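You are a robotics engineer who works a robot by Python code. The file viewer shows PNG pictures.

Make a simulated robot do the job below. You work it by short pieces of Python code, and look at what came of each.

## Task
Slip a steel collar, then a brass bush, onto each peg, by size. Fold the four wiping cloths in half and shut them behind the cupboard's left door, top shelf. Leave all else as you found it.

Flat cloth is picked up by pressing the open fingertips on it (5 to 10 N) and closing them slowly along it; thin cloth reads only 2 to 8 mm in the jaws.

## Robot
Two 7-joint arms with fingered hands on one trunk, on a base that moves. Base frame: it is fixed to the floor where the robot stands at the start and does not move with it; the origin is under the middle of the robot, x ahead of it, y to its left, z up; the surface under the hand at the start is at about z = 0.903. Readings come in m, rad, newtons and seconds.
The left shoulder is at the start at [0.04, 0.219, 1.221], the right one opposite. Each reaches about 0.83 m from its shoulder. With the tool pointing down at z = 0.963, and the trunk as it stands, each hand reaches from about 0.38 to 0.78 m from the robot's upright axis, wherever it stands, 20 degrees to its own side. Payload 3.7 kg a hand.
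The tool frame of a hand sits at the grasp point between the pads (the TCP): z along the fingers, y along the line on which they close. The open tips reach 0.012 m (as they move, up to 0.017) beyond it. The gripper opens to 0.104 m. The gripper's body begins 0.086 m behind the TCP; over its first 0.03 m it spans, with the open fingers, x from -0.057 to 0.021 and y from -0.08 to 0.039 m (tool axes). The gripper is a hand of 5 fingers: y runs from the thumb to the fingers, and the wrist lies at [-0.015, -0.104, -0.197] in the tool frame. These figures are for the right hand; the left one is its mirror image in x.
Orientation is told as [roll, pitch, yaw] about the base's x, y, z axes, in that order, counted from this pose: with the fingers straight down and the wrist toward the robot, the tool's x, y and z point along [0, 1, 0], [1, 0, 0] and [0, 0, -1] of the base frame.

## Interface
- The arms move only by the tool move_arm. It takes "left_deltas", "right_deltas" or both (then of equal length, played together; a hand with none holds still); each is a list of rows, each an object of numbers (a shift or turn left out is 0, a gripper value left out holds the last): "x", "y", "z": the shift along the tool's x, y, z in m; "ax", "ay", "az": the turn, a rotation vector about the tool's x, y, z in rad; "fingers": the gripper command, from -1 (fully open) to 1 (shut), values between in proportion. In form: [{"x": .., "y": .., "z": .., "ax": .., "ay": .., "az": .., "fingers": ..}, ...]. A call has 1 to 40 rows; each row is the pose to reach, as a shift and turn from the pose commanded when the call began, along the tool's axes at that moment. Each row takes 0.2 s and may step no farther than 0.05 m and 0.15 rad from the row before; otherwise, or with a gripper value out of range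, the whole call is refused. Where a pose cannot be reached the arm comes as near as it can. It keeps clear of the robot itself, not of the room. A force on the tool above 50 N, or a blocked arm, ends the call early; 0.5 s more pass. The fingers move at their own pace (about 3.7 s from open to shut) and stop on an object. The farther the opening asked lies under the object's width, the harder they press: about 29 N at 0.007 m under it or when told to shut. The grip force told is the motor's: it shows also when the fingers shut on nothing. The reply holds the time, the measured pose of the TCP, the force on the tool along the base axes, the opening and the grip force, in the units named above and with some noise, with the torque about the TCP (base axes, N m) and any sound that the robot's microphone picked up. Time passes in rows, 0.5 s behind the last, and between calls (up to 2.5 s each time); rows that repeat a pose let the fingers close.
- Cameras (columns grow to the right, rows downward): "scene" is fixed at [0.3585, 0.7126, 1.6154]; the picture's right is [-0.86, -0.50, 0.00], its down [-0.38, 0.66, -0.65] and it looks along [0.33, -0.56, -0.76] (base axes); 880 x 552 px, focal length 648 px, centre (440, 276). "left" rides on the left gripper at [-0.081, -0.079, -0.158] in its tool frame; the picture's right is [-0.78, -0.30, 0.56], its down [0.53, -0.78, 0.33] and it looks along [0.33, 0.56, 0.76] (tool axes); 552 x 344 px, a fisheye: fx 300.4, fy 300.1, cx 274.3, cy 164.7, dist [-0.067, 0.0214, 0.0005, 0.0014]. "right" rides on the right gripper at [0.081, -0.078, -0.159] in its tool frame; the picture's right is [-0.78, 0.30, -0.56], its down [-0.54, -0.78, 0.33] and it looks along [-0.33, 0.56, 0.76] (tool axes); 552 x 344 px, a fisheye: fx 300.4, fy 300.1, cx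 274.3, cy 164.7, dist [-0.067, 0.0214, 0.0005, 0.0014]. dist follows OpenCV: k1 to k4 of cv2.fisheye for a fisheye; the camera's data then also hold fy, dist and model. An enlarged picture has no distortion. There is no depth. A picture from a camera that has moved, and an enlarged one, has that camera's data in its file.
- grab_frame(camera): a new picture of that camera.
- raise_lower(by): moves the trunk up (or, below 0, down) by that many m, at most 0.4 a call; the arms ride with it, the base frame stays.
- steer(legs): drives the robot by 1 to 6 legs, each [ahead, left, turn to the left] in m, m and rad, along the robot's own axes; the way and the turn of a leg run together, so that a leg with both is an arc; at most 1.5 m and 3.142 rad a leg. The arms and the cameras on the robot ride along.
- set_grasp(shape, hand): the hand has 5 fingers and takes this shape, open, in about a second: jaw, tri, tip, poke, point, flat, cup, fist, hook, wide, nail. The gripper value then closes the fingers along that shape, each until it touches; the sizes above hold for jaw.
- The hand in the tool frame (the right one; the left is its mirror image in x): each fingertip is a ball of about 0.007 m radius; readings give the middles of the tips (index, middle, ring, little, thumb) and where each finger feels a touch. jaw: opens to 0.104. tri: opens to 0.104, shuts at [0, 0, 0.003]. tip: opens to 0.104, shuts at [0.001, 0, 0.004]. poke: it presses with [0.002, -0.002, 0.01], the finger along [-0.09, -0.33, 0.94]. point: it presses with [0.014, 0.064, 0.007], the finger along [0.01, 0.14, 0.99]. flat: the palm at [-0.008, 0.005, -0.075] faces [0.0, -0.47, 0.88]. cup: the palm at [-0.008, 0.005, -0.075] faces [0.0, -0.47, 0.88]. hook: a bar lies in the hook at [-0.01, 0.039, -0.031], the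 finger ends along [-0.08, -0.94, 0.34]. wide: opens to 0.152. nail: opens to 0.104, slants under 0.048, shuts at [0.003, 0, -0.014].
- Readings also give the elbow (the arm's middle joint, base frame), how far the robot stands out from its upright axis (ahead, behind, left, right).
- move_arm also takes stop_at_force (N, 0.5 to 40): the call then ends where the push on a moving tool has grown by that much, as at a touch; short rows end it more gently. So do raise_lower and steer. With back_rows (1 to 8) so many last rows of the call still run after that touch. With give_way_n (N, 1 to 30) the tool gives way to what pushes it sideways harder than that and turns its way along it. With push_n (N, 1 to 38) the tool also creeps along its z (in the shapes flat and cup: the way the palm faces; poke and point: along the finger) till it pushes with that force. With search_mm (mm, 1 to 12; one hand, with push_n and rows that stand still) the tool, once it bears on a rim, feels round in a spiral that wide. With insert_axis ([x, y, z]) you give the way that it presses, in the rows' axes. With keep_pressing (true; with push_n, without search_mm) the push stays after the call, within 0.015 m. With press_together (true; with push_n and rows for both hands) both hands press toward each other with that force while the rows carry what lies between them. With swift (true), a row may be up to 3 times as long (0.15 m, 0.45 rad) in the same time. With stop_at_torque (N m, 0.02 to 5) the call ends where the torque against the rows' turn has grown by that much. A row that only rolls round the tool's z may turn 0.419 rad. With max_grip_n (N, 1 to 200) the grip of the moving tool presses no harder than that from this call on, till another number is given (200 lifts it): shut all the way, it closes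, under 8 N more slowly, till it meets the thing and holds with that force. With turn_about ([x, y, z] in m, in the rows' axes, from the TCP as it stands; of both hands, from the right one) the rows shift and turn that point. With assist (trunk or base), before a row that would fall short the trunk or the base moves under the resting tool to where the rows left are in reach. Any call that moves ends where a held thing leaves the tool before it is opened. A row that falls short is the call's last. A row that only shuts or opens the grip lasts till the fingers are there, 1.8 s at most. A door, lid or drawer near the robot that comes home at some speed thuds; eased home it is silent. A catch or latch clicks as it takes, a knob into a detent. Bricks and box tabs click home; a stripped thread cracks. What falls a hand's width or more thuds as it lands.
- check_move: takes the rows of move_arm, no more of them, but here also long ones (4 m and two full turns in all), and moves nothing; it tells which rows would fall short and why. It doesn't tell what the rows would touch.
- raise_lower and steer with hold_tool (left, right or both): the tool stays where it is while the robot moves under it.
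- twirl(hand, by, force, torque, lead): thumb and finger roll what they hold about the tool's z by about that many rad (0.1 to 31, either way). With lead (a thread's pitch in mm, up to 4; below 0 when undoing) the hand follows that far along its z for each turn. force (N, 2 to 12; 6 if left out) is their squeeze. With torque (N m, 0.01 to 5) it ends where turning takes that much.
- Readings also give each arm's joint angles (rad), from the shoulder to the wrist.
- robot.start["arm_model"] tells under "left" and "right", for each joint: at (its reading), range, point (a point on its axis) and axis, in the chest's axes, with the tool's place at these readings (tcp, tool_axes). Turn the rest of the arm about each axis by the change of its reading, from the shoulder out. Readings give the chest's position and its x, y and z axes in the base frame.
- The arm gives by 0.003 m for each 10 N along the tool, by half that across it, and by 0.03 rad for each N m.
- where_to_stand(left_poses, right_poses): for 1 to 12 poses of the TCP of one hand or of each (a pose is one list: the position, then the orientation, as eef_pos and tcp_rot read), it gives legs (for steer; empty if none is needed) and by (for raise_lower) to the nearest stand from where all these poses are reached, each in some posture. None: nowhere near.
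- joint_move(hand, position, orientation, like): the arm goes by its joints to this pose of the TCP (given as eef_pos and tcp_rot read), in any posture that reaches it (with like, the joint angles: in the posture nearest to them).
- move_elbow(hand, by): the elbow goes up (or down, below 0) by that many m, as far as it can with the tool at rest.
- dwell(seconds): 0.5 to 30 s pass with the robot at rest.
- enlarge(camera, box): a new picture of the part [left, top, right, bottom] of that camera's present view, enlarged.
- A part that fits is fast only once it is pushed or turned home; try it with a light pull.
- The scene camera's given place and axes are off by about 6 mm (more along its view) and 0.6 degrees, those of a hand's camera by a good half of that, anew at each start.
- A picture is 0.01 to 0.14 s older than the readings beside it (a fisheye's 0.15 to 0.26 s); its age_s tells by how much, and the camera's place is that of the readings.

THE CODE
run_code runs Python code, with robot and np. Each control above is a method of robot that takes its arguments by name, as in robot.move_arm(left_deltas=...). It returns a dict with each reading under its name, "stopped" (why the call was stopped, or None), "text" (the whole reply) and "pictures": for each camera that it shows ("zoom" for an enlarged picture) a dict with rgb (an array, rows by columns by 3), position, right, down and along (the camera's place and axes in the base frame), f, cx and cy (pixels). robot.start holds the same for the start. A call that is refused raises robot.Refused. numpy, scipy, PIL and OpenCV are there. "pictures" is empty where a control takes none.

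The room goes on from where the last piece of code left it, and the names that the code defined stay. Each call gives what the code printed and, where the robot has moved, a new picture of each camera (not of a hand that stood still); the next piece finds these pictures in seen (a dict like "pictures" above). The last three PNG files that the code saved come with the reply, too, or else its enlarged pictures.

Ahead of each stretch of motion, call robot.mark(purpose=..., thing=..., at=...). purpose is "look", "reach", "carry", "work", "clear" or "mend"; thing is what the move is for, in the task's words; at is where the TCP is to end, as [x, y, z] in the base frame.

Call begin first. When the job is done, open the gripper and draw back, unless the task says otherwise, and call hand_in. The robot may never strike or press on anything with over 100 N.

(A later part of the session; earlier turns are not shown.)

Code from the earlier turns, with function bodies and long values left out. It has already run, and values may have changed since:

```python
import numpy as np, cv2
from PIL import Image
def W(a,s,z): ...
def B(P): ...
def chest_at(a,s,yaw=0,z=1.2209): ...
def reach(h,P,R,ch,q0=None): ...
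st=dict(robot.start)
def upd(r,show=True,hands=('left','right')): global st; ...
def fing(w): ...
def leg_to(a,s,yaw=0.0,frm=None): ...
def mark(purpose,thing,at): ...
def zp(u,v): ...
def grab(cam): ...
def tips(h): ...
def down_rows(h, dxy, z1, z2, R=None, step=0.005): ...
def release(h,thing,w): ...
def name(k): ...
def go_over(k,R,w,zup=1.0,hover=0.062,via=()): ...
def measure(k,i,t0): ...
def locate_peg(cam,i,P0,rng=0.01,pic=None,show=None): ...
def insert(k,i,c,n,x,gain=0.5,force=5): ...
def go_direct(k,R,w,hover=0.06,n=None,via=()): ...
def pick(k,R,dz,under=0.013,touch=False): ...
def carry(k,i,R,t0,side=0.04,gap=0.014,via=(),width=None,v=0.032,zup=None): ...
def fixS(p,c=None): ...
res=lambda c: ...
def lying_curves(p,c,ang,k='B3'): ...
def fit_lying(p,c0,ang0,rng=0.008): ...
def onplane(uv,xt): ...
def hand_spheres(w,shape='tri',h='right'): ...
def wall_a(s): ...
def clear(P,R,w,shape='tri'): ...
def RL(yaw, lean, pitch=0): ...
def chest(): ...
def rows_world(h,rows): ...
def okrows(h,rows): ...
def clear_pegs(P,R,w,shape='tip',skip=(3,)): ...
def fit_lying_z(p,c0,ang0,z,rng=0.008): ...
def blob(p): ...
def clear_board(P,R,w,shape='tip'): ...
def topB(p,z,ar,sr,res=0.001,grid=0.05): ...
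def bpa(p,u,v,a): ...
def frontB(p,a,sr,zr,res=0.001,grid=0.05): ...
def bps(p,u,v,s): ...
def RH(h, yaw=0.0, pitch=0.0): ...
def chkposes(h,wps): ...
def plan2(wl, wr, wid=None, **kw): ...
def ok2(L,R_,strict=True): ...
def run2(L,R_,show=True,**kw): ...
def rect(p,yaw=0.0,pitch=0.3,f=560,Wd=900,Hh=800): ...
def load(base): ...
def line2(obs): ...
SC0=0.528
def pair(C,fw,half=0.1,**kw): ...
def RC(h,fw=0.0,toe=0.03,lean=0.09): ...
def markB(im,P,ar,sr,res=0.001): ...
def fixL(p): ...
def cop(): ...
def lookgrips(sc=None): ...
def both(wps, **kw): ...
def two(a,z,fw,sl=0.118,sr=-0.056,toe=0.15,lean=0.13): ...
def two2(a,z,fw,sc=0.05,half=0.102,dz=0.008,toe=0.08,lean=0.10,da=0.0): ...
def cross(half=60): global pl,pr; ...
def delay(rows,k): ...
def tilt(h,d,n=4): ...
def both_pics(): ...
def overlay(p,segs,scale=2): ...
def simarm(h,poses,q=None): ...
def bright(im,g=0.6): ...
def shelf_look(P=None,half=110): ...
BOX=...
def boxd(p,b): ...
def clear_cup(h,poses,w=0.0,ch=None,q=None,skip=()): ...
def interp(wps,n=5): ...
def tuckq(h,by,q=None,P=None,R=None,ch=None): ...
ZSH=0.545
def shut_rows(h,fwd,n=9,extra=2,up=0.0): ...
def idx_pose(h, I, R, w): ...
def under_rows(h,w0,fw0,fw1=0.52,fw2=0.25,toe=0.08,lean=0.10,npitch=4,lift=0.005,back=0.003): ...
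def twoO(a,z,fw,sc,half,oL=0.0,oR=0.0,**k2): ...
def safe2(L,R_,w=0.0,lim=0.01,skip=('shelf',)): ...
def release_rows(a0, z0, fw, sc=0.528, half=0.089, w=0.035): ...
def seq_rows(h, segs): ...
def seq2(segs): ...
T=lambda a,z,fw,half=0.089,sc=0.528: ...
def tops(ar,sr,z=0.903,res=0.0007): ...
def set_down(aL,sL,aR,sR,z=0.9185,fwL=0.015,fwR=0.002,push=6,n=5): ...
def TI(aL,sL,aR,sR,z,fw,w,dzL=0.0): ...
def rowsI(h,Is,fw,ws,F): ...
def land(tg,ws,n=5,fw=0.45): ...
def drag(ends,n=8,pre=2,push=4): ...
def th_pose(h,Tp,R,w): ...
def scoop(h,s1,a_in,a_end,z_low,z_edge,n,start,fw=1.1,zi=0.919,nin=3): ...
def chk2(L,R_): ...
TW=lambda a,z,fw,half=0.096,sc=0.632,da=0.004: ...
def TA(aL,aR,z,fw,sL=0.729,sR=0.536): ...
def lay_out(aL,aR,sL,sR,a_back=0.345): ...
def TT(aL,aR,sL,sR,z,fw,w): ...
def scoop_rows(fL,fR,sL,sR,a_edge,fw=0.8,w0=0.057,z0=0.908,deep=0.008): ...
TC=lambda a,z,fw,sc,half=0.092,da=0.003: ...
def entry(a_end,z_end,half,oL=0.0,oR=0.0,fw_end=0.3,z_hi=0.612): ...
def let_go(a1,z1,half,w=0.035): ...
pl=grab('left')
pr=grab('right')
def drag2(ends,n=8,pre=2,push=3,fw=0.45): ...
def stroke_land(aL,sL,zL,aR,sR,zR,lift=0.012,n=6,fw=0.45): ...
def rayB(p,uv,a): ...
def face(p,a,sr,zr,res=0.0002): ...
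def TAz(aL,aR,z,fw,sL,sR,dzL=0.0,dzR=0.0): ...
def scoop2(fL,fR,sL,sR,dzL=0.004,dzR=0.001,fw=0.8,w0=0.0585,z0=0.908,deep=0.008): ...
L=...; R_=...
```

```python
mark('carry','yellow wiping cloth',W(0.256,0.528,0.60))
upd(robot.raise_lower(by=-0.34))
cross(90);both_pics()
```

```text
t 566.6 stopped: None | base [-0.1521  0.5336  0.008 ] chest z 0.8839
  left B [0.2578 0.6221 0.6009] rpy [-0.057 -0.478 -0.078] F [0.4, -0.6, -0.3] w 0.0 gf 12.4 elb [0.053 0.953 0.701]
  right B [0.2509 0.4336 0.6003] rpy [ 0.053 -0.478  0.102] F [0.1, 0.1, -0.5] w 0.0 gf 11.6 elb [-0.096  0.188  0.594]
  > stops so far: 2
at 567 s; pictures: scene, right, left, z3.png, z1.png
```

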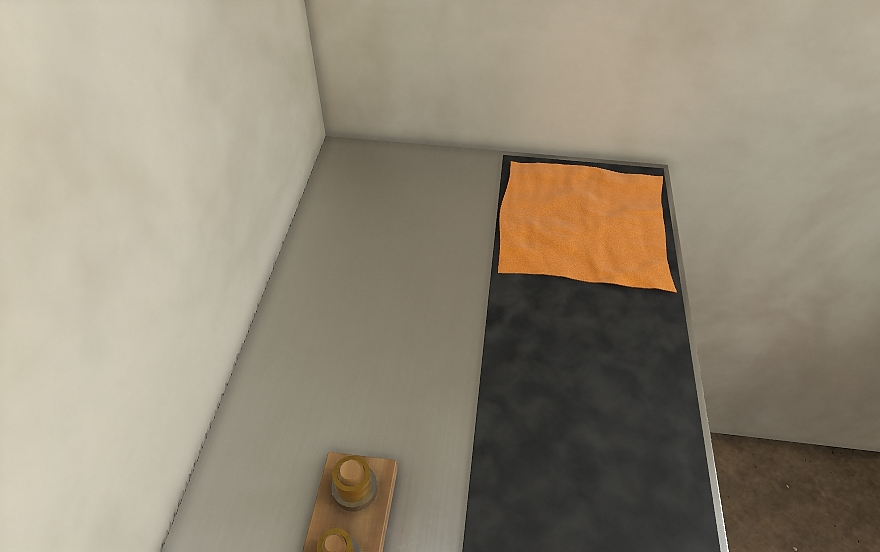

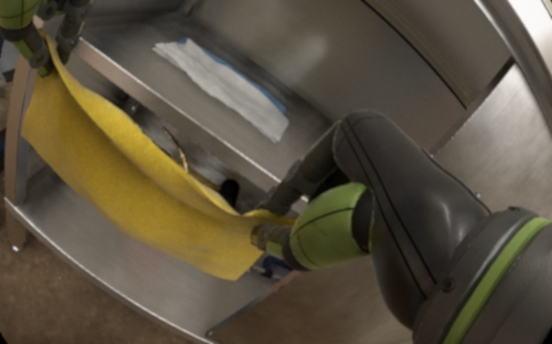

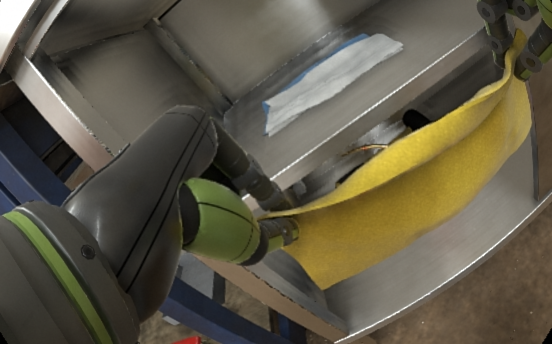

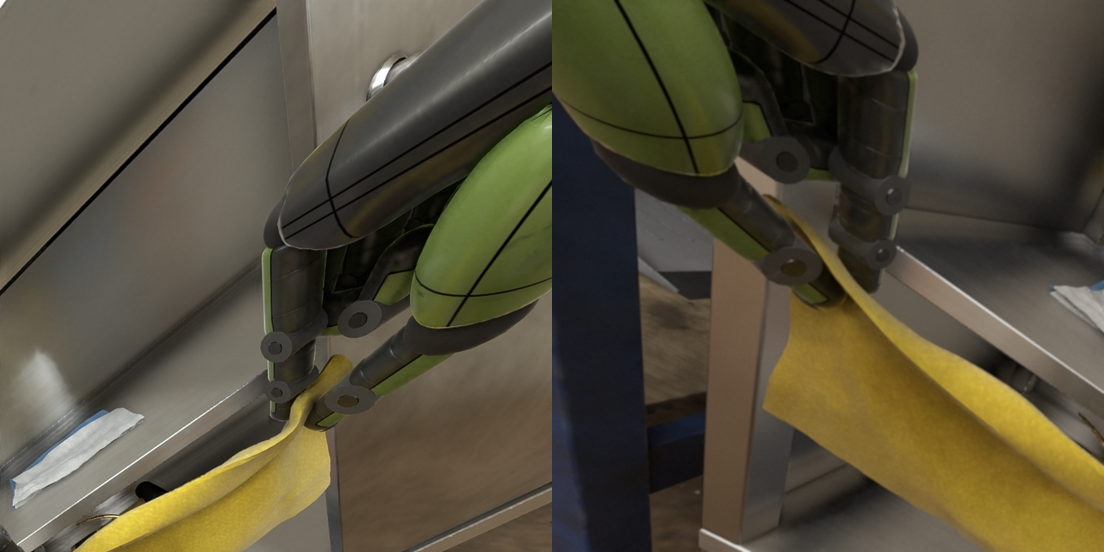

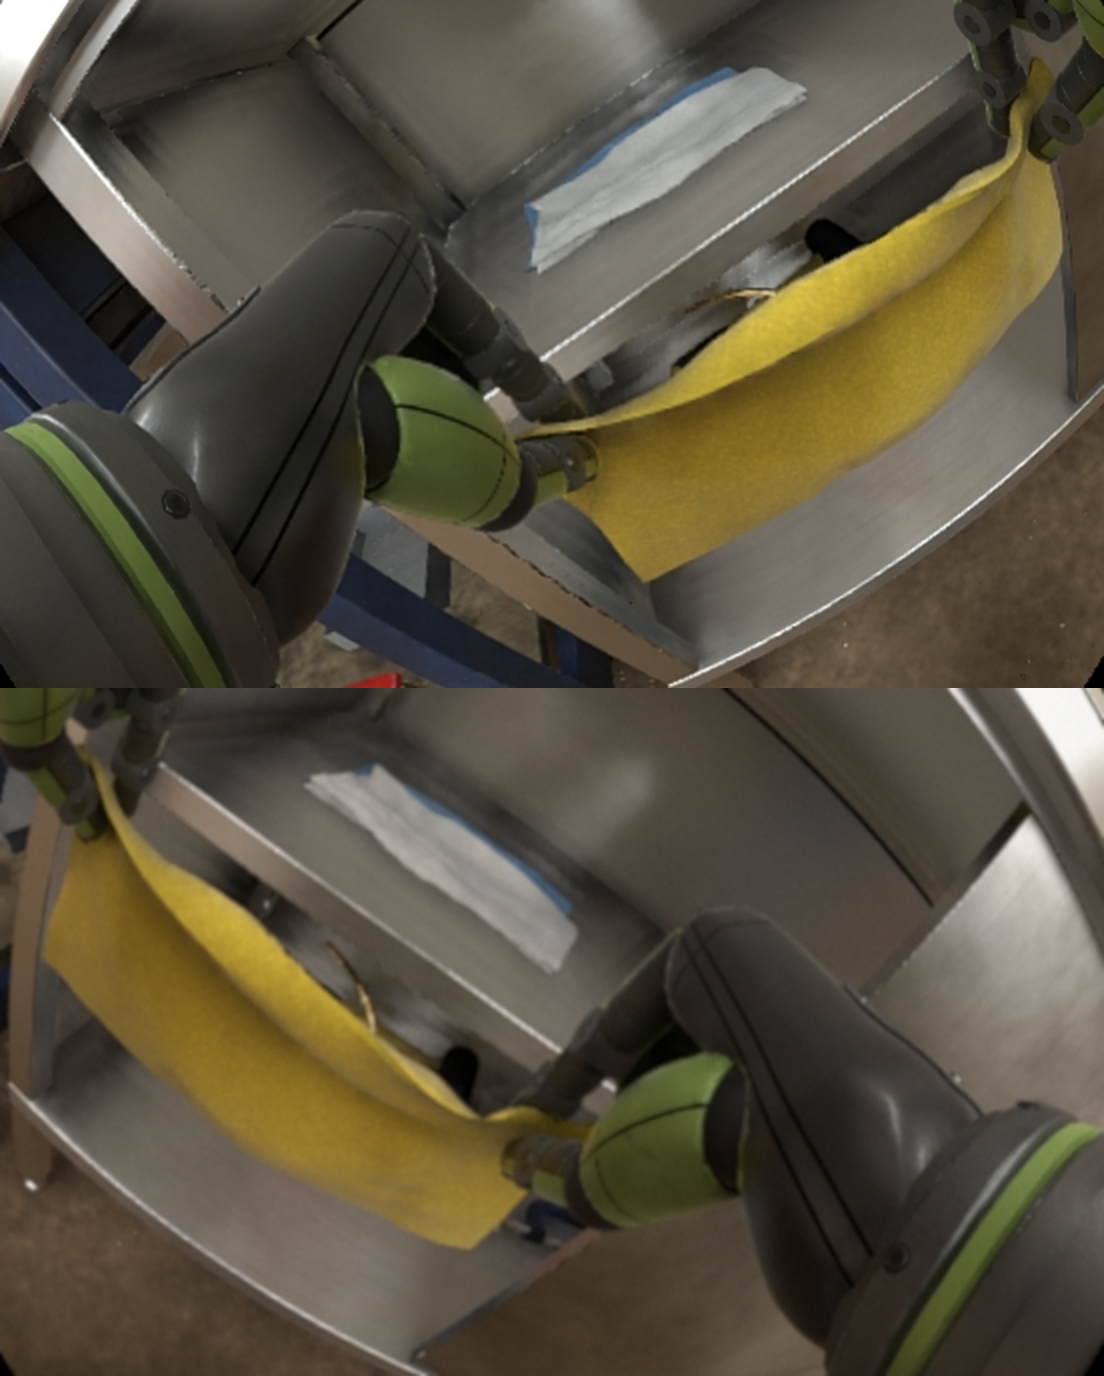

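```python
wp=entry(0.568,0.581,0.097)
L,R_=seq2([(wp,dict(v=0.022,acc=0.006,blend=0.025),None)])
for h,rows,bys in (('left',L,(0,-0.06,-0.09,-0.11,-0.125,-0.14)),('right',R_,(0,-0.005,-0.01,-0.02,-0.03))):
    for by in bys:
        q,el=tuckq(h,by) if by else (np.array(st[h+'_joint angles']),B(st[h+'_elbow']))
        e,q2,b=clear_cup(h,rows_world(h,rows),0.0,q=q,skip=('shelf',))
        print(h,by,el.round(3),e,{k:(float(v[0]),v[1]) for k,v in b.items()})
```

```text
left 0 [0.053 0.953 0.701] 0.0001 {'top': (0.04, 'hand9'), 'rail': (0.015, 'hand9'), 'ljamb': (-0.008, 'fore'), 'wood': (-0.019, 'fore')}
left -0.06 [-0.011  0.929  0.642] 0.0001 {'top': (0.04, 'hand9'), 'rail': (0.015, 'hand9'), 'ljamb': (-0.001, 'fore'), 'wood': (-0.003, 'fore')}
left -0.09 [-0.047  0.903  0.613] 0.0001 {'top': (0.04, 'hand9'), 'rail': (0.015, 'hand9'), 'ljamb': (0.004, 'fore'), 'wood': (0.008, 'fore')}
left -0.11 [-0.077  0.873  0.593] 0.0001 {'top': (0.04, 'hand9'), 'rail': (0.015, 'hand9'), 'ljamb': (0.008, 'fore'), 'wood': (0.018, 'fore')}
left -0.125 [-0.106  0.837  0.578] 0.0001 {'top': (0.04, 'hand9'), 'rail': (0.015, 'hand9'), 'ljamb': (0.013, 'fore'), 'wood': (0.029, 'fore')}
left -0.14 [-0.146  0.768  0.569] 0.0001 {'top': (0.04, 'hand9'), 'rail': (0.015, 'hand9'), 'ljamb': (0.022, 'fore'), 'wood': (0.046, 'fore')}
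right 0 [-0.096  0.188  0.594] 0.0001 {'top': (0.04, 'hand9'), 'rail': (0.015, 'hand9'), 'door': (0.009, 'fore'), 'handle': (0.032, 'fore')}
right -0.005 [-0.106  0.201  0.588] 0.0001 {'top': (0.04, 'hand9'), 'rail': (0.015, 'hand9'), 'door': (0.011, 'fore'), 'handle': (0.034, 'fore')}
right -0.01 [-0.115  0.214  0.583] 0.0001 {'top': (0.04, 'hand9'), 'rail': (0.015, 'hand9'), 'door': (0.012, 'fore'), 'handle': (0.036, 'fore')}
right -0.02 [-0.14   0.255  0.573] 0.0001 {'top': (0.04, 'hand9'), 'rail': (0.015, 'hand9'), 'door': (0.018, 'fore'), 'handle': (0.042, 'fore')}
right -0.03 [-0.159  0.297  0.57 ] 0.0001 {'top': (0.04, 'hand9'), 'rail': (0.015, 'hand9'), 'door': (0.023, 'fore'), 'handle': (0.049, 'fore')}
at 567 s; pictures: none, as the robot has not moved
```

```python
mark('carry','yellow wiping cloth',W(0.568,0.528,0.581))
upd(robot.move_elbow(hand='left',by=-0.128),hands=('left',))
upd(robot.move_elbow(hand='right',by=-0.012),hands=('right',))
wp=entry(0.568,0.581,0.097)
L,R_=seq2([(wp,dict(v=0.022,acc=0.006,blend=0.025),None)])
safe2(L,R_,lim=0.009);ok2(L,R_);run2(L,R_)
cross(90);both_pics()
```

```text
t 568.9 stopped: None | base [-0.1521  0.5336  0.008 ] chest z 0.8828
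  left B [0.2576 0.6222 0.601 ] rpy [-0.057 -0.48  -0.081] F [0.3, -1.0, -0.2] w 0.0 gf 11.6 elb [-0.109  0.831  0.575]
  > stops so far: 2
t 569.6 stopped: None | base [-0.1521  0.5336  0.008 ] chest z 0.8835
  right B [0.2506 0.4338 0.6006] rpy [ 0.053 -0.48   0.104] F [-0.1, 0.0, -0.6] w 0.0 gf 12.0 elb [-0.113  0.212  0.584]
  > stops so far: 2
left 0.0001 {'top': 0.04, 'rail': 0.015, 'ljamb': 0.014, 'wood': 0.03}
right 0.0001 {'top': 0.04, 'rail': 0.015, 'door': 0.012, 'handle': 0.036}
t 574.2 stopped: None | base [-0.1521  0.5336  0.008 ] chest z 0.8829
  left B [0.5692 0.6254 0.578 ] rpy [-0.073 -0.291 -0.079] F [-0.1, -0.7, -0.1] w 0.0 gf 11.7 elb [0.148 0.787 0.707]
  right B [0.5698 0.4316 0.5795] rpy [ 0.073 -0.297  0.099] F [-0.4, -0.1, -0.7] w 0.0 gf 12.2 elb [0.144 0.28  0.699]
  > left joints allow a turn about the tool's z of: [0.873, -1.047]
  > right joints allow a turn about the tool's z of: [1.222, -0.873]
  > stops so far: 2
at 574 s; pictures: scene, right, left, z3.png, z1.png
```

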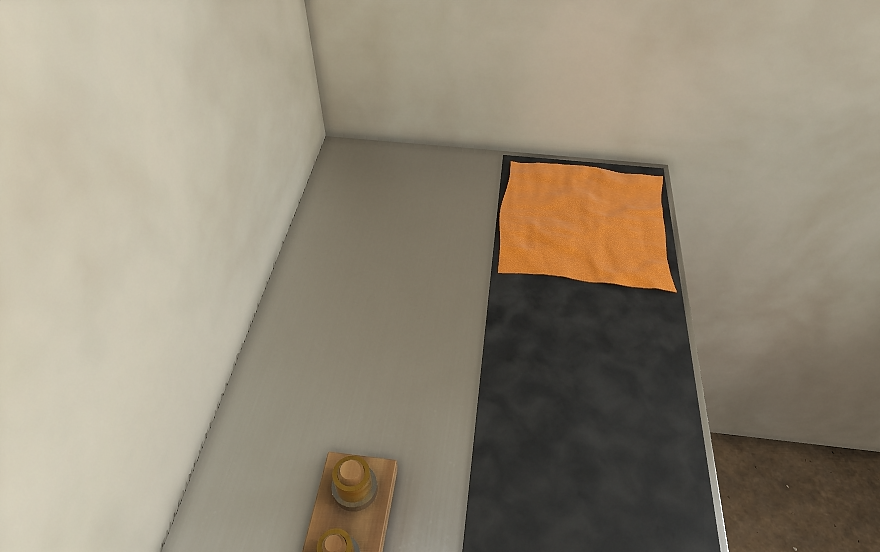

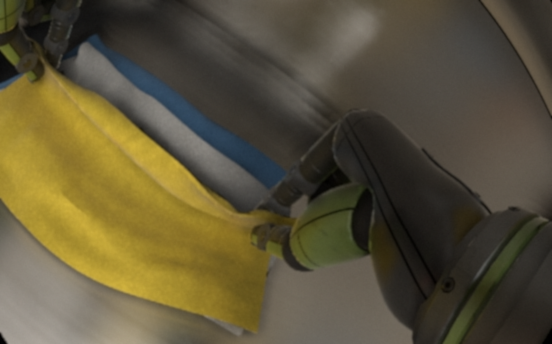

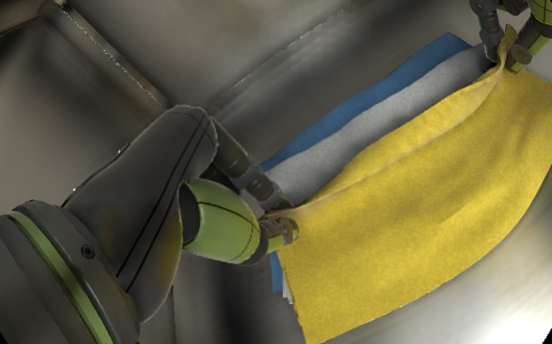

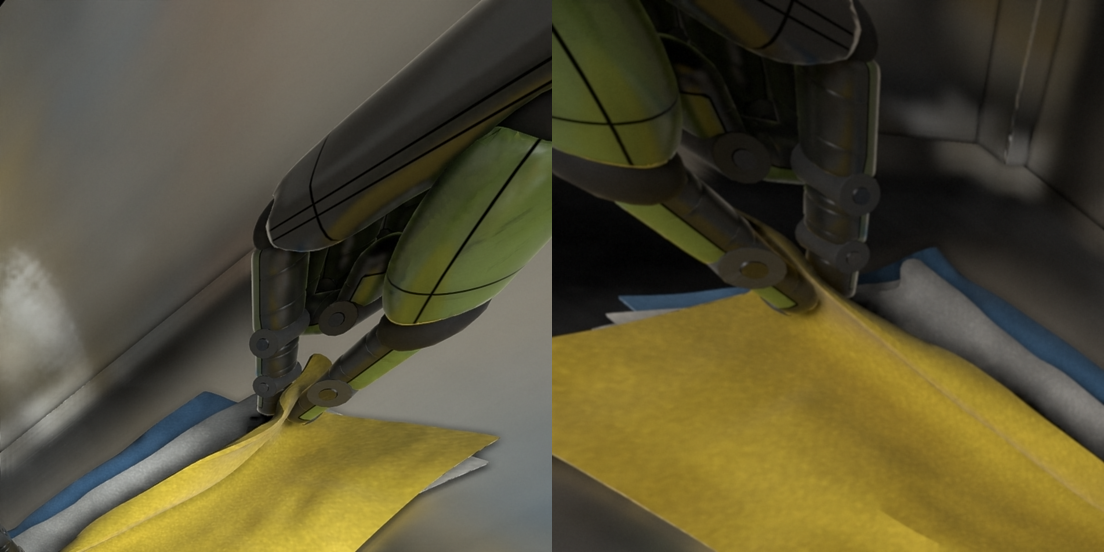

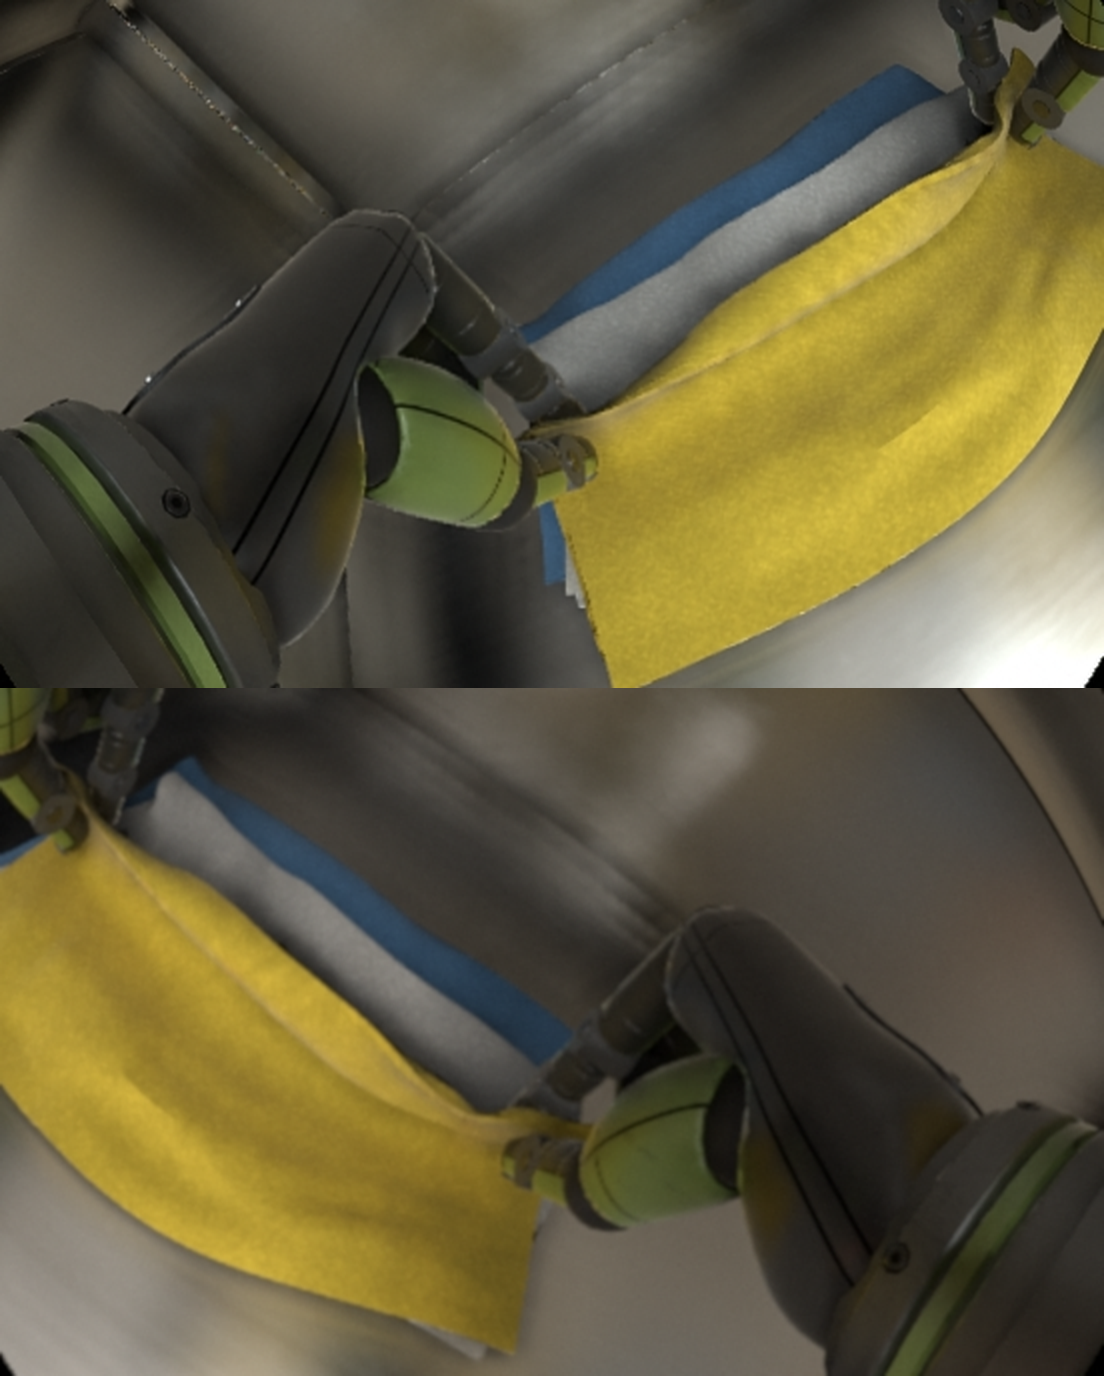

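```python
Image.fromarray(np.hstack([topB(fixL(pl),ZSH+0.015,(0.40,0.72),(0.36,0.70),0.0006),topB(pr,ZSH+0.015,(0.40,0.72),(0.36,0.70),0.0006)])).save('z2.png')
for h in ('left','right'): print(h,B(tips(h)[0]).round(4),B(tips(h)[4]).round(4))
L,R_=let_go(0.612,0.588,0.096)
safe2(L,R_,w=0.035,lim=0.004);print(chk2(L,R_))
for P,R in rows_world('left',L): print(B(P).round(3),B(P+R@np.array([0,-0.025,0.003])).round(3))
```

```text
left [0.5718 0.6227 0.5748] [0.5596 0.6258 0.5714]
right [0.5728 0.4349 0.5758] [0.5599 0.4296 0.5729]
left 0.0001 {'rail': 0.031, 'ljamb': 0.005, 'wood': 0.013}
right 0.0002 {'rail': 0.031, 'door': 0.007, 'handle': 0.03}
['every row is in reach']
[0.569 0.625 0.578] [0.546 0.627 0.568]
[0.571 0.625 0.578] [0.548 0.627 0.568]
[0.576 0.625 0.58 ] [0.553 0.627 0.569]
[0.585 0.625 0.582] [0.563 0.626 0.57 ]
[0.596 0.625 0.584] [0.574 0.626 0.572]
[0.605 0.624 0.586] [0.583 0.626 0.573]
[0.61  0.624 0.588] [0.589 0.626 0.574]
[0.612 0.624 0.588] [0.591 0.625 0.574]
[0.612 0.624 0.591] [0.591 0.625 0.578]
[0.61  0.623 0.602] [0.59  0.624 0.588]
[0.607 0.621 0.619] [0.587 0.623 0.604]
[0.593 0.62  0.633] [0.574 0.622 0.617]
[0.567 0.62  0.639] [0.547 0.622 0.623]
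[0.539 0.62  0.645] [0.52  0.622 0.629]
[0.511 0.62  0.651] [0.493 0.622 0.634]
[0.484 0.621 0.656] [0.465 0.622 0.639]
[0.456 0.622 0.66 ] [0.437 0.623 0.644]
[0.431 0.622 0.665] [0.412 0.624 0.649]
[0.414 0.623 0.668] [0.394 0.624 0.652]
[0.403 0.623 0.669] [0.384 0.624 0.654]
[0.4   0.623 0.67 ] [0.38  0.625 0.654]
at 574 s; pictures: scene, z2.png
```

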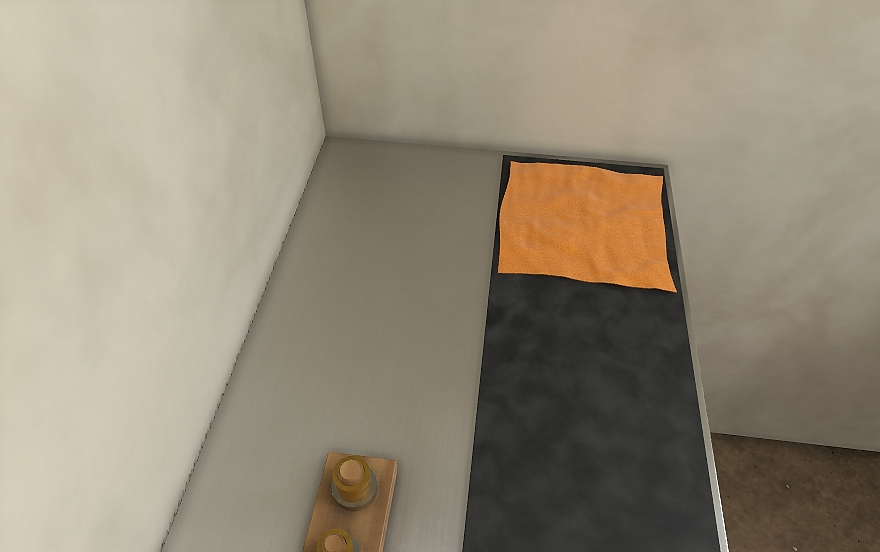

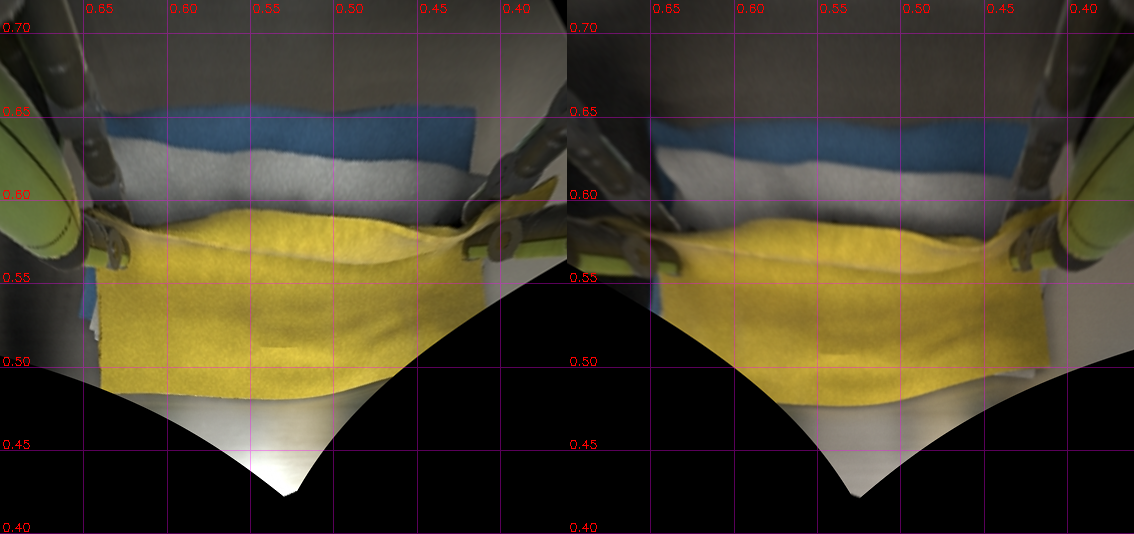

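```python
def let_go2(a1,z1,half=0.089,w=0.035):
    L,R_=seq2([([T(a1,z1,0.42,half)],dict(n=7),w),([T(a1-0.005,z1+0.043,0.5,0.087),T(0.5*(a1+0.42),0.65,0.58,0.088),T(0.40,0.67,0.55,0.095)],dict(v=0.03,acc=0.008,blend=0.03),w)])
    return [dict(fingers=fing(w))]+L,[dict(fingers=fing(w))]+R_
mark('clear','yellow wiping cloth',W(0.40,0.528,0.67))
L,R_=let_go2(0.613,0.588)
safe2(L,R_,w=0.035,lim=0.007);ok2(L,R_);run2(L,R_)
pl=grab('left');pr=grab('right');shelf_look(W(0.55,SC0,ZSH))
```

```text
left 0.0002 {'top': 0.045, 'rail': 0.023, 'ljamb': 0.005, 'wood': 0.013}
Traceback (most recent call last):
  File "code214", line 6, in <module>
    safe2(L,R_,w=0.035,lim=0.007);ok2(L,R_);run2(L,R_)
    ~~~~~^^^^^^^^^^^^^^^^^^^^^^^^
  File "code159", line 9, in safe2
    e,q,b=clear_cup(h,rows_world(h,rows),w,skip=skip);print(h,e,{k_:float(v_[0]) for k_,v_ in b.items()});assert all(v_[0]>lim for v_ in b.values())
                                                                                                                 ~~~^^^^^^^^^^^^^^^^^^^^^^^^^^^^^^^^
AssertionError
at 574 s; pictures: none, as the robot has not moved
```

```python
print(BOX)
for a1,z1,half,fw in ((0.613,0.588,0.089,0.42),(0.606,0.588,0.089,0.42),(0.613,0.588,0.089,0.3),(0.613,0.588,0.08,0.3),(0.613,0.586,0.089,0.2)):
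    L,R_=seq2([([T(a1,z1,fw,half)],dict(n=7),0.035),([T(a1-0.01,z1+0.04,fw+0.08,0.085),T(0.5*(a1+0.42),0.645,0.52,0.086),T(0.40,0.665,0.55,0.095)],dict(v=0.03,acc=0.008,blend=0.03),0.035)])
    for h,rows in (('left',L),('right',R_)):
        e,q,b=clear_cup(h,rows_world(h,rows),0.035,skip=('shelf',));print(a1,half,fw,h,b)
```

```text
{'top': ((0.325, 0.95), (-0.4, 0.79), (0.86, 0.9)), 'rail': ((0.345, 0.41), (-0.4, 0.79), (0.835, 0.86)), 'ljamb': ((0.35, 0.95), (0.75, 0.79), (0.0, 0.86)), 'door': ((0.355, 0.4), (-0.2, 0.306), (0.1, 0.86)), 'handle': ((0.312, 0.36), (0.255, 0.275), (0.57, 0.685)), 'shelf': ((0.402, 0.92), (-0.4, 0.77), (0.51, 0.545)), 'wood': ((0.28, 0.95), (0.79, 2), (0.0, 0.86))}
0.613 0.089 0.42 left {'top': (np.float64(0.039), 'hand9', [0.508, 0.615, 0.646]), 'rail': (np.float64(0.018), 'hand9', [0.508, 0.615, 0.646]), 'ljamb': (np.float64(0.005), 'fore', [0.571, 0.625, 0.578]), 'wood': (np.float64(0.013), 'fore', [0.571, 0.625, 0.578])}
0.613 0.089 0.42 right {'top': (np.float64(0.039), 'hand9', [0.508, 0.441, 0.646]), 'rail': (np.float64(0.017), 'hand9', [0.508, 0.441, 0.646]), 'door': (np.float64(0.007), 'fore', [0.572, 0.432, 0.58]), 'handle': (np.float64(0.031), 'fore', [0.572, 0.432, 0.58])}
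0.606 0.089 0.42 left {'top': (np.float64(0.04), 'hand9', [0.489, 0.616, 0.649]), 'rail': (np.float64(0.017), 'hand9', [0.518, 0.614, 0.644]), 'ljamb': (np.float64(0.005), 'fore', [0.571, 0.625, 0.578]), 'wood': (np.float64(0.013), 'fore', [0.571, 0.625, 0.578])}
0.606 0.089 0.42 right {'top': (np.float64(0.039), 'hand9', [0.489, 0.44, 0.649]), 'rail': (np.float64(0.017), 'hand9', [0.518, 0.442, 0.644]), 'door': (np.float64(0.007), 'fore', [0.571, 0.432, 0.58]), 'handle': (np.float64(0.031), 'fore', [0.571, 0.432, 0.58])}
0.613 0.089 0.3 left {'top': (np.float64(0.034), 'hand9', [0.589, 0.613, 0.63]), 'rail': (np.float64(0.01), 'hand9', [0.589, 0.613, 0.63]), 'ljamb': (np.float64(0.005), 'fore', [0.571, 0.625, 0.578]), 'wood': (np.float64(0.013), 'fore', [0.571, 0.625, 0.578])}
0.613 0.089 0.3 right {'top': (np.float64(0.034), 'hand9', [0.589, 0.443, 0.63]), 'rail': (np.float64(0.01), 'hand9', [0.589, 0.443, 0.63]), 'door': (np.float64(0.007), 'fore', [0.572, 0.432, 0.58]), 'handle': (np.float64(0.031), 'fore', [0.572, 0.432, 0.58])}
0.613 0.08 0.3 left {'top': (np.float64(0.034), 'hand9', [0.59, 0.613, 0.63]), 'rail': (np.float64(0.01), 'hand9', [0.59, 0.613, 0.63]), 'ljamb': (np.float64(0.005), 'fore', [0.571, 0.625, 0.578]), 'wood': (np.float64(0.013), 'fore', [0.571, 0.625, 0.578])}
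0.613 0.08 0.3 right {'top': (np.float64(0.034), 'hand9', [0.59, 0.443, 0.63]), 'rail': (np.float64(0.01), 'hand9', [0.59, 0.443, 0.63]), 'door': (np.float64(0.007), 'fore', [0.572, 0.432, 0.58]), 'handle': (np.float64(0.031), 'fore', [0.572, 0.432, 0.58])}
0.613 0.089 0.2 left {'top': (np.float64(0.022), 'hand9', [0.589, 0.613, 0.628]), 'rail': (np.float64(0.002), 'hand9', [0.589, 0.613, 0.628]), 'ljamb': (np.float64(0.005), 'fore', [0.571, 0.625, 0.578]), 'wood': (np.float64(0.013), 'fore', [0.571, 0.625, 0.578])}
0.613 0.089 0.2 right {'top': (np.float64(0.022), 'hand9', [0.589, 0.443, 0.628]), 'rail': (np.float64(0.002), 'hand9', [0.589, 0.443, 0.628]), 'door': (np.float64(0.007), 'fore', [0.572, 0.432, 0.58]), 'handle': (np.float64(0.031), 'fore', [0.572, 0.432, 0.58])}
at 574 s; pictures: none, as the robot has not moved
```

```python
mark('clear','yellow wiping cloth',W(0.40,0.528,0.67))
L,R_=let_go2(0.613,0.588)
safe2(L,R_,w=0.035,lim=0.004);ok2(L,R_);run2(L,R_)
pl=grab('left');pr=grab('right');shelf_look(W(0.55,SC0,ZSH))
```

```text
left 0.0002 {'top': 0.045, 'rail': 0.023, 'ljamb': 0.005, 'wood': 0.013}
right 0.0001 {'top': 0.044, 'rail': 0.023, 'door': 0.007, 'handle': 0.03}
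t 579.9 stopped: None | base [-0.1521  0.5336  0.008 ] chest z 0.8823
  left B [0.3991 0.6217 0.6696] rpy [-0.049 -0.551 -0.076] F [0.1, -0.6, -0.4] w 0.0355 gf 0.1 elb [0.047 0.848 0.626]
  right B [0.3991 0.4332 0.6692] rpy [ 0.058 -0.55   0.094] F [-0.1, 0.1, -0.6] w 0.0347 gf 0.1 elb [0.037 0.214 0.622]
  > left joints allow a turn about the tool's z of: [4.363, -1.047]
  > right joints allow a turn about the tool's z of: [1.047, -4.363]
  > stops so far: 2
at 580 s; pictures: scene, right, left, z2.png, z3.png
```

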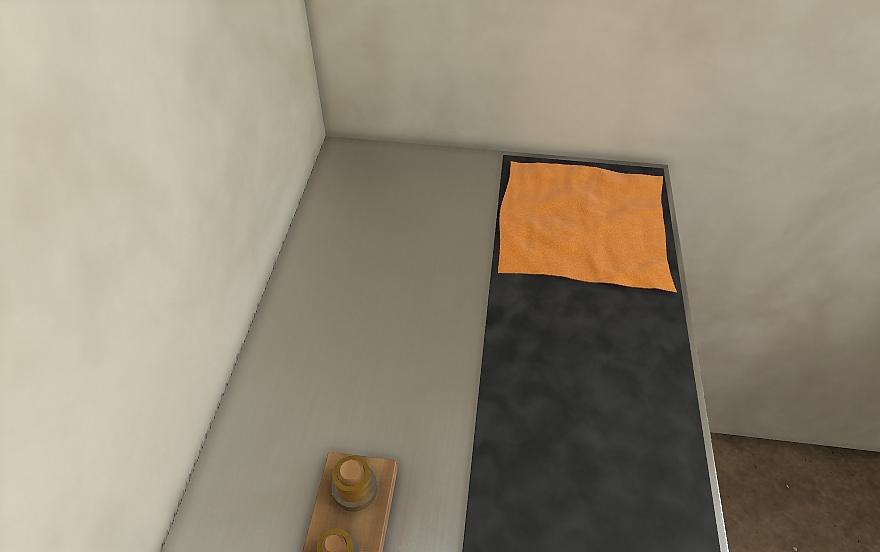

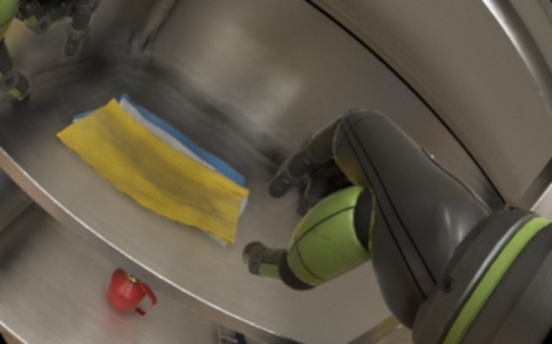

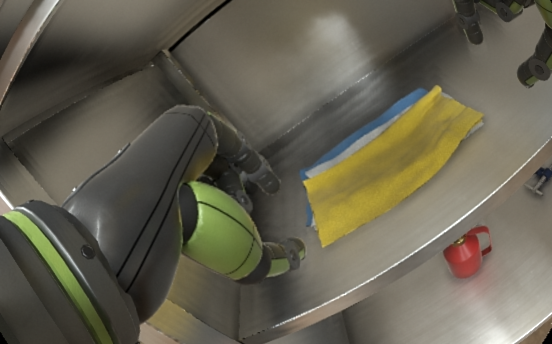

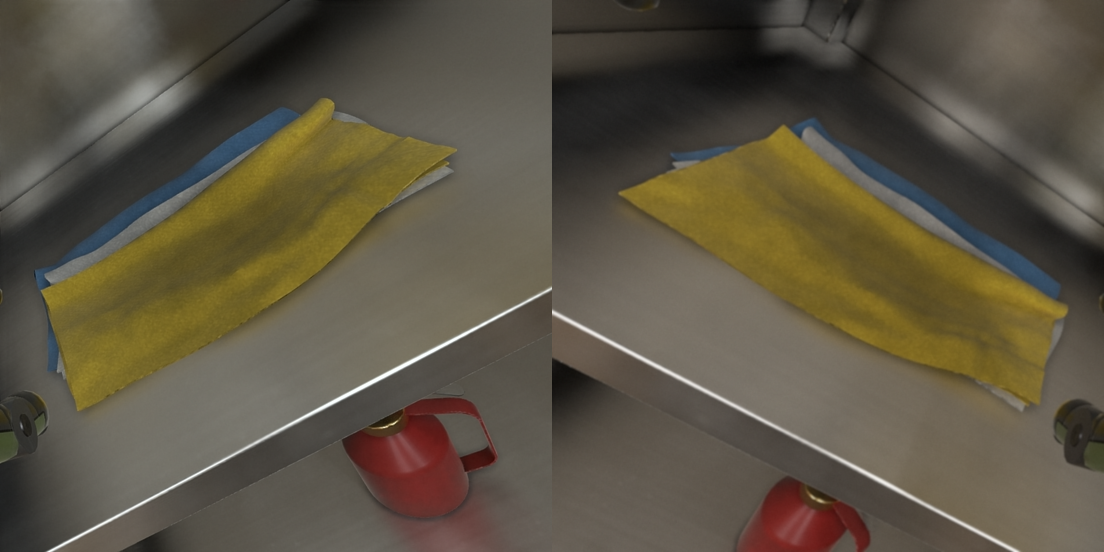

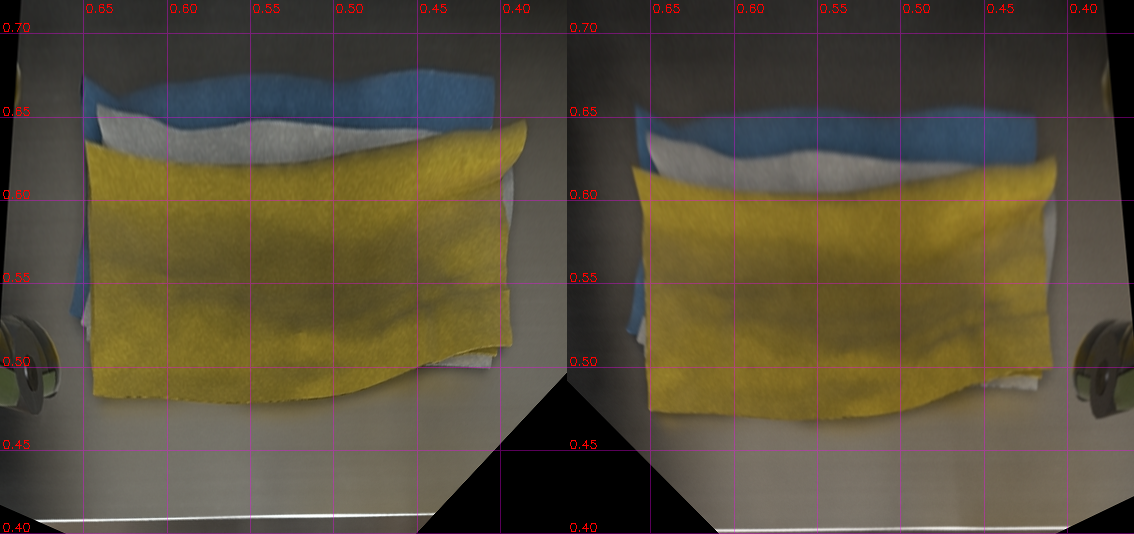

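```python
for base in ((-0.145,0.28),(-0.13,0.28),(-0.13,0.26)):
    ch=chest_at(base[0],base[1],0.0,1.223) if chest_at.__code__.co_argcount>=4 else None
    q=np.array(st['right_joint angles'])
    print(base)
    P0=W(base[0]+0.41,base[1]-0.105,0.965)
    for P,R in ((P0,RC('right',0.45,0.08,0.10)),(W(0.38,0.03,0.99),RC('right',0.2,0.04,0.08)),(W(0.465,-0.13,0.95),RC('right',0,0.0,0.05)),(W(0.465,-0.13,0.912),RC('right',0,0.0,0.05)),(W(0.46,0.0,0.912),RC('right',0,0.0,0.05)),(W(0.455,0.1,0.912),RC('right',0,0.0,0.05)),(W(0.455,0.2,0.912),RC('right',0,0.0,0.05))):
        q,e,pts=reach('right',P,R,ch,q);print('  ',B(P).round(3),round(e,4),'elb',B(pts[3]).round(3),q.round(2))
```

```text
(-0.145, 0.28)
   [0.265 0.175 0.965] 0.0 elb [-0.056 -0.068  0.936] [ 0.12  0.45 -0.62  2.45 -0.18 -1.36  0.71]
   [0.38 0.03 0.99] 0.0 elb [ 0.025 -0.137  1.01 ] [ 0.48  0.68 -0.3   2.02  0.57 -1.38  0.5 ]
   [ 0.465 -0.13   0.95 ] 0.0 elb [ 0.078 -0.146  1.067] [ 0.79  0.73 -0.34  1.23  0.83 -1.25  0.02]
   [ 0.465 -0.13   0.912] 0.0001 elb [ 0.073 -0.141  1.054] [ 0.74  0.7  -0.34  1.19  0.82 -1.16 -0.  ]
   [ 0.46  -0.     0.912] 0.0 elb [ 0.084 -0.104  1.029] [ 0.71  0.57 -0.47  1.44  0.61 -1.27  0.33]
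   [0.455 0.1   0.912] 0.0 elb [ 0.104 -0.056  1.016] [ 0.74  0.4  -0.57  1.51  0.44 -1.35  0.52]
   [0.455 0.2   0.912] 0.0 elb [0.127 0.008 1.015] [ 0.79  0.2  -0.69  1.43  0.29 -1.4   0.65]
(-0.13, 0.28)
   [0.28  0.175 0.965] 0.0 elb [-0.041 -0.068  0.936] [ 0.12  0.45 -0.62  2.45 -0.18 -1.36  0.71]
   [0.38 0.03 0.99] 0.0 elb [ 0.029 -0.142  1.009] [ 0.44  0.7  -0.28  2.08  0.57 -1.39  0.52]
   [ 0.465 -0.13   0.95 ] 0.0 elb [ 0.08  -0.155  1.063] [ 0.74  0.76 -0.32  1.31  0.84 -1.26  0.05]
   [ 0.465 -0.13   0.912] 0.0 elb [ 0.073 -0.149  1.05 ] [ 0.68  0.74 -0.32  1.27  0.83 -1.17  0.03]
   [ 0.46  -0.     0.912] 0.0 elb [ 0.088 -0.111  1.024] [ 0.67  0.59 -0.45  1.52  0.61 -1.29  0.36]
   [0.455 0.1   0.912] 0.0 elb [ 0.11  -0.062  1.01 ] [ 0.7   0.43 -0.57  1.58  0.43 -1.38  0.54]
   [0.455 0.2   0.912] 0.0 elb [0.135 0.002 1.008] [ 0.76  0.22 -0.69  1.51  0.28 -1.44  0.67]
(-0.13, 0.26)
   [0.28  0.155 0.965] 0.0 elb [-0.041 -0.088  0.936] [ 0.12  0.45 -0.62  2.45 -0.18 -1.36  0.71]
   [0.38 0.03 0.99] 0.0 elb [ 0.038 -0.147  1.001] [ 0.46  0.65 -0.31  2.09  0.51 -1.43  0.53]
   [ 0.465 -0.13   0.95 ] 0.0 elb [ 0.082 -0.167  1.056] [ 0.73  0.73 -0.31  1.36  0.8  -1.28  0.1 ]
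   [ 0.465 -0.13   0.912] 0.0 elb [ 0.075 -0.162  1.043] [ 0.67  0.71 -0.32  1.32  0.78 -1.2   0.08]
   [ 0.46  -0.     0.912] 0.0 elb [ 0.092 -0.119  1.018] [ 0.67  0.55 -0.45  1.53  0.56 -1.31  0.38]
   [0.455 0.1   0.912] 0.0 elb [ 0.114 -0.067  1.006] [ 0.7   0.38 -0.58  1.57  0.39 -1.4   0.55]
   [0.455 0.2   0.912] 0.0 elb [ 0.138 -0.001  1.008] [ 0.77  0.17 -0.69  1.48  0.24 -1.44  0.68]
at 580 s; pictures: none, as the robot has not moved
```

```python
mark('clear','yellow wiping cloth',W(0.258,0.528,0.625))
L,R_=seq2([([T(0.256,0.625,0.42,0.105)],dict(v=0.03,acc=0.009),None)])
safe2(L,R_,w=0.035,lim=0.009);ok2(L,R_);run2(L,R_)
mark('reach','orange wiping cloth',W(0.256,0.423,0.965))
upd(robot.raise_lower(by=0.34))
mark('reach','orange wiping cloth',W(0.263,0.18,0.965))
upd(robot.steer(legs=[leg_to(-0.145,0.29,0.0)]))
pl=grab('left');pr=grab('right');both_pics()
```

```text
left 0.0001 {}
right 0.0001 {}
t 582.6 stopped: None | base [-0.1521  0.5336  0.008 ] chest z 0.8825
  left B [0.2572 0.634  0.6256] rpy [-0.068 -0.42  -0.083] F [0.1, -0.6, -0.1] w 0.0355 gf 0.2 elb [-0.044  0.886  0.602]
  right B [0.2571 0.4224 0.625 ] rpy [ 0.064 -0.422  0.099] F [0.0, 0.1, -0.5] w 0.0347 gf 0.1 elb [-0.061  0.18   0.601]
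  > left joints allow a turn about the tool's z of: [5.585, -1.047]
  > right joints allow a turn about the tool's z of: [1.047, -5.585]
  > stops so far: 2
t 587.5 stopped: None | base [-0.1521  0.5336  0.008 ] chest z 1.2224
  left B [0.2582 0.6338 0.9636] rpy [-0.068 -0.419 -0.083] F [-0.2, -0.8, -0.2] w 0.0355 gf 0.0 elb [-0.044  0.886  0.942]
  right B [0.2581 0.4219 0.9638] rpy [ 0.065 -0.421  0.097] F [0.1, 0.2, -0.5] w 0.0347 gf 0.1 elb [-0.06   0.178  0.942]
  > stops so far: 2
t 589.9 stopped: None | base [-0.147   0.2945 -0.004 ] chest z 1.2224
  left B [0.2646 0.3904 0.9647] rpy [-0.068 -0.419 -0.09 ] F [0.1, -0.7, -0.2] w 0.0355 gf 0.0 elb [-0.035  0.646  0.942]
  right B [0.2632 0.179  0.9644] rpy [ 0.061 -0.421  0.092] F [0.2, 0.1, -0.5] w 0.0347 gf 0.1 elb [-0.056 -0.061  0.942]
  > stops so far: 2
at 590 s; pictures: scene, right, left, z1.png
```

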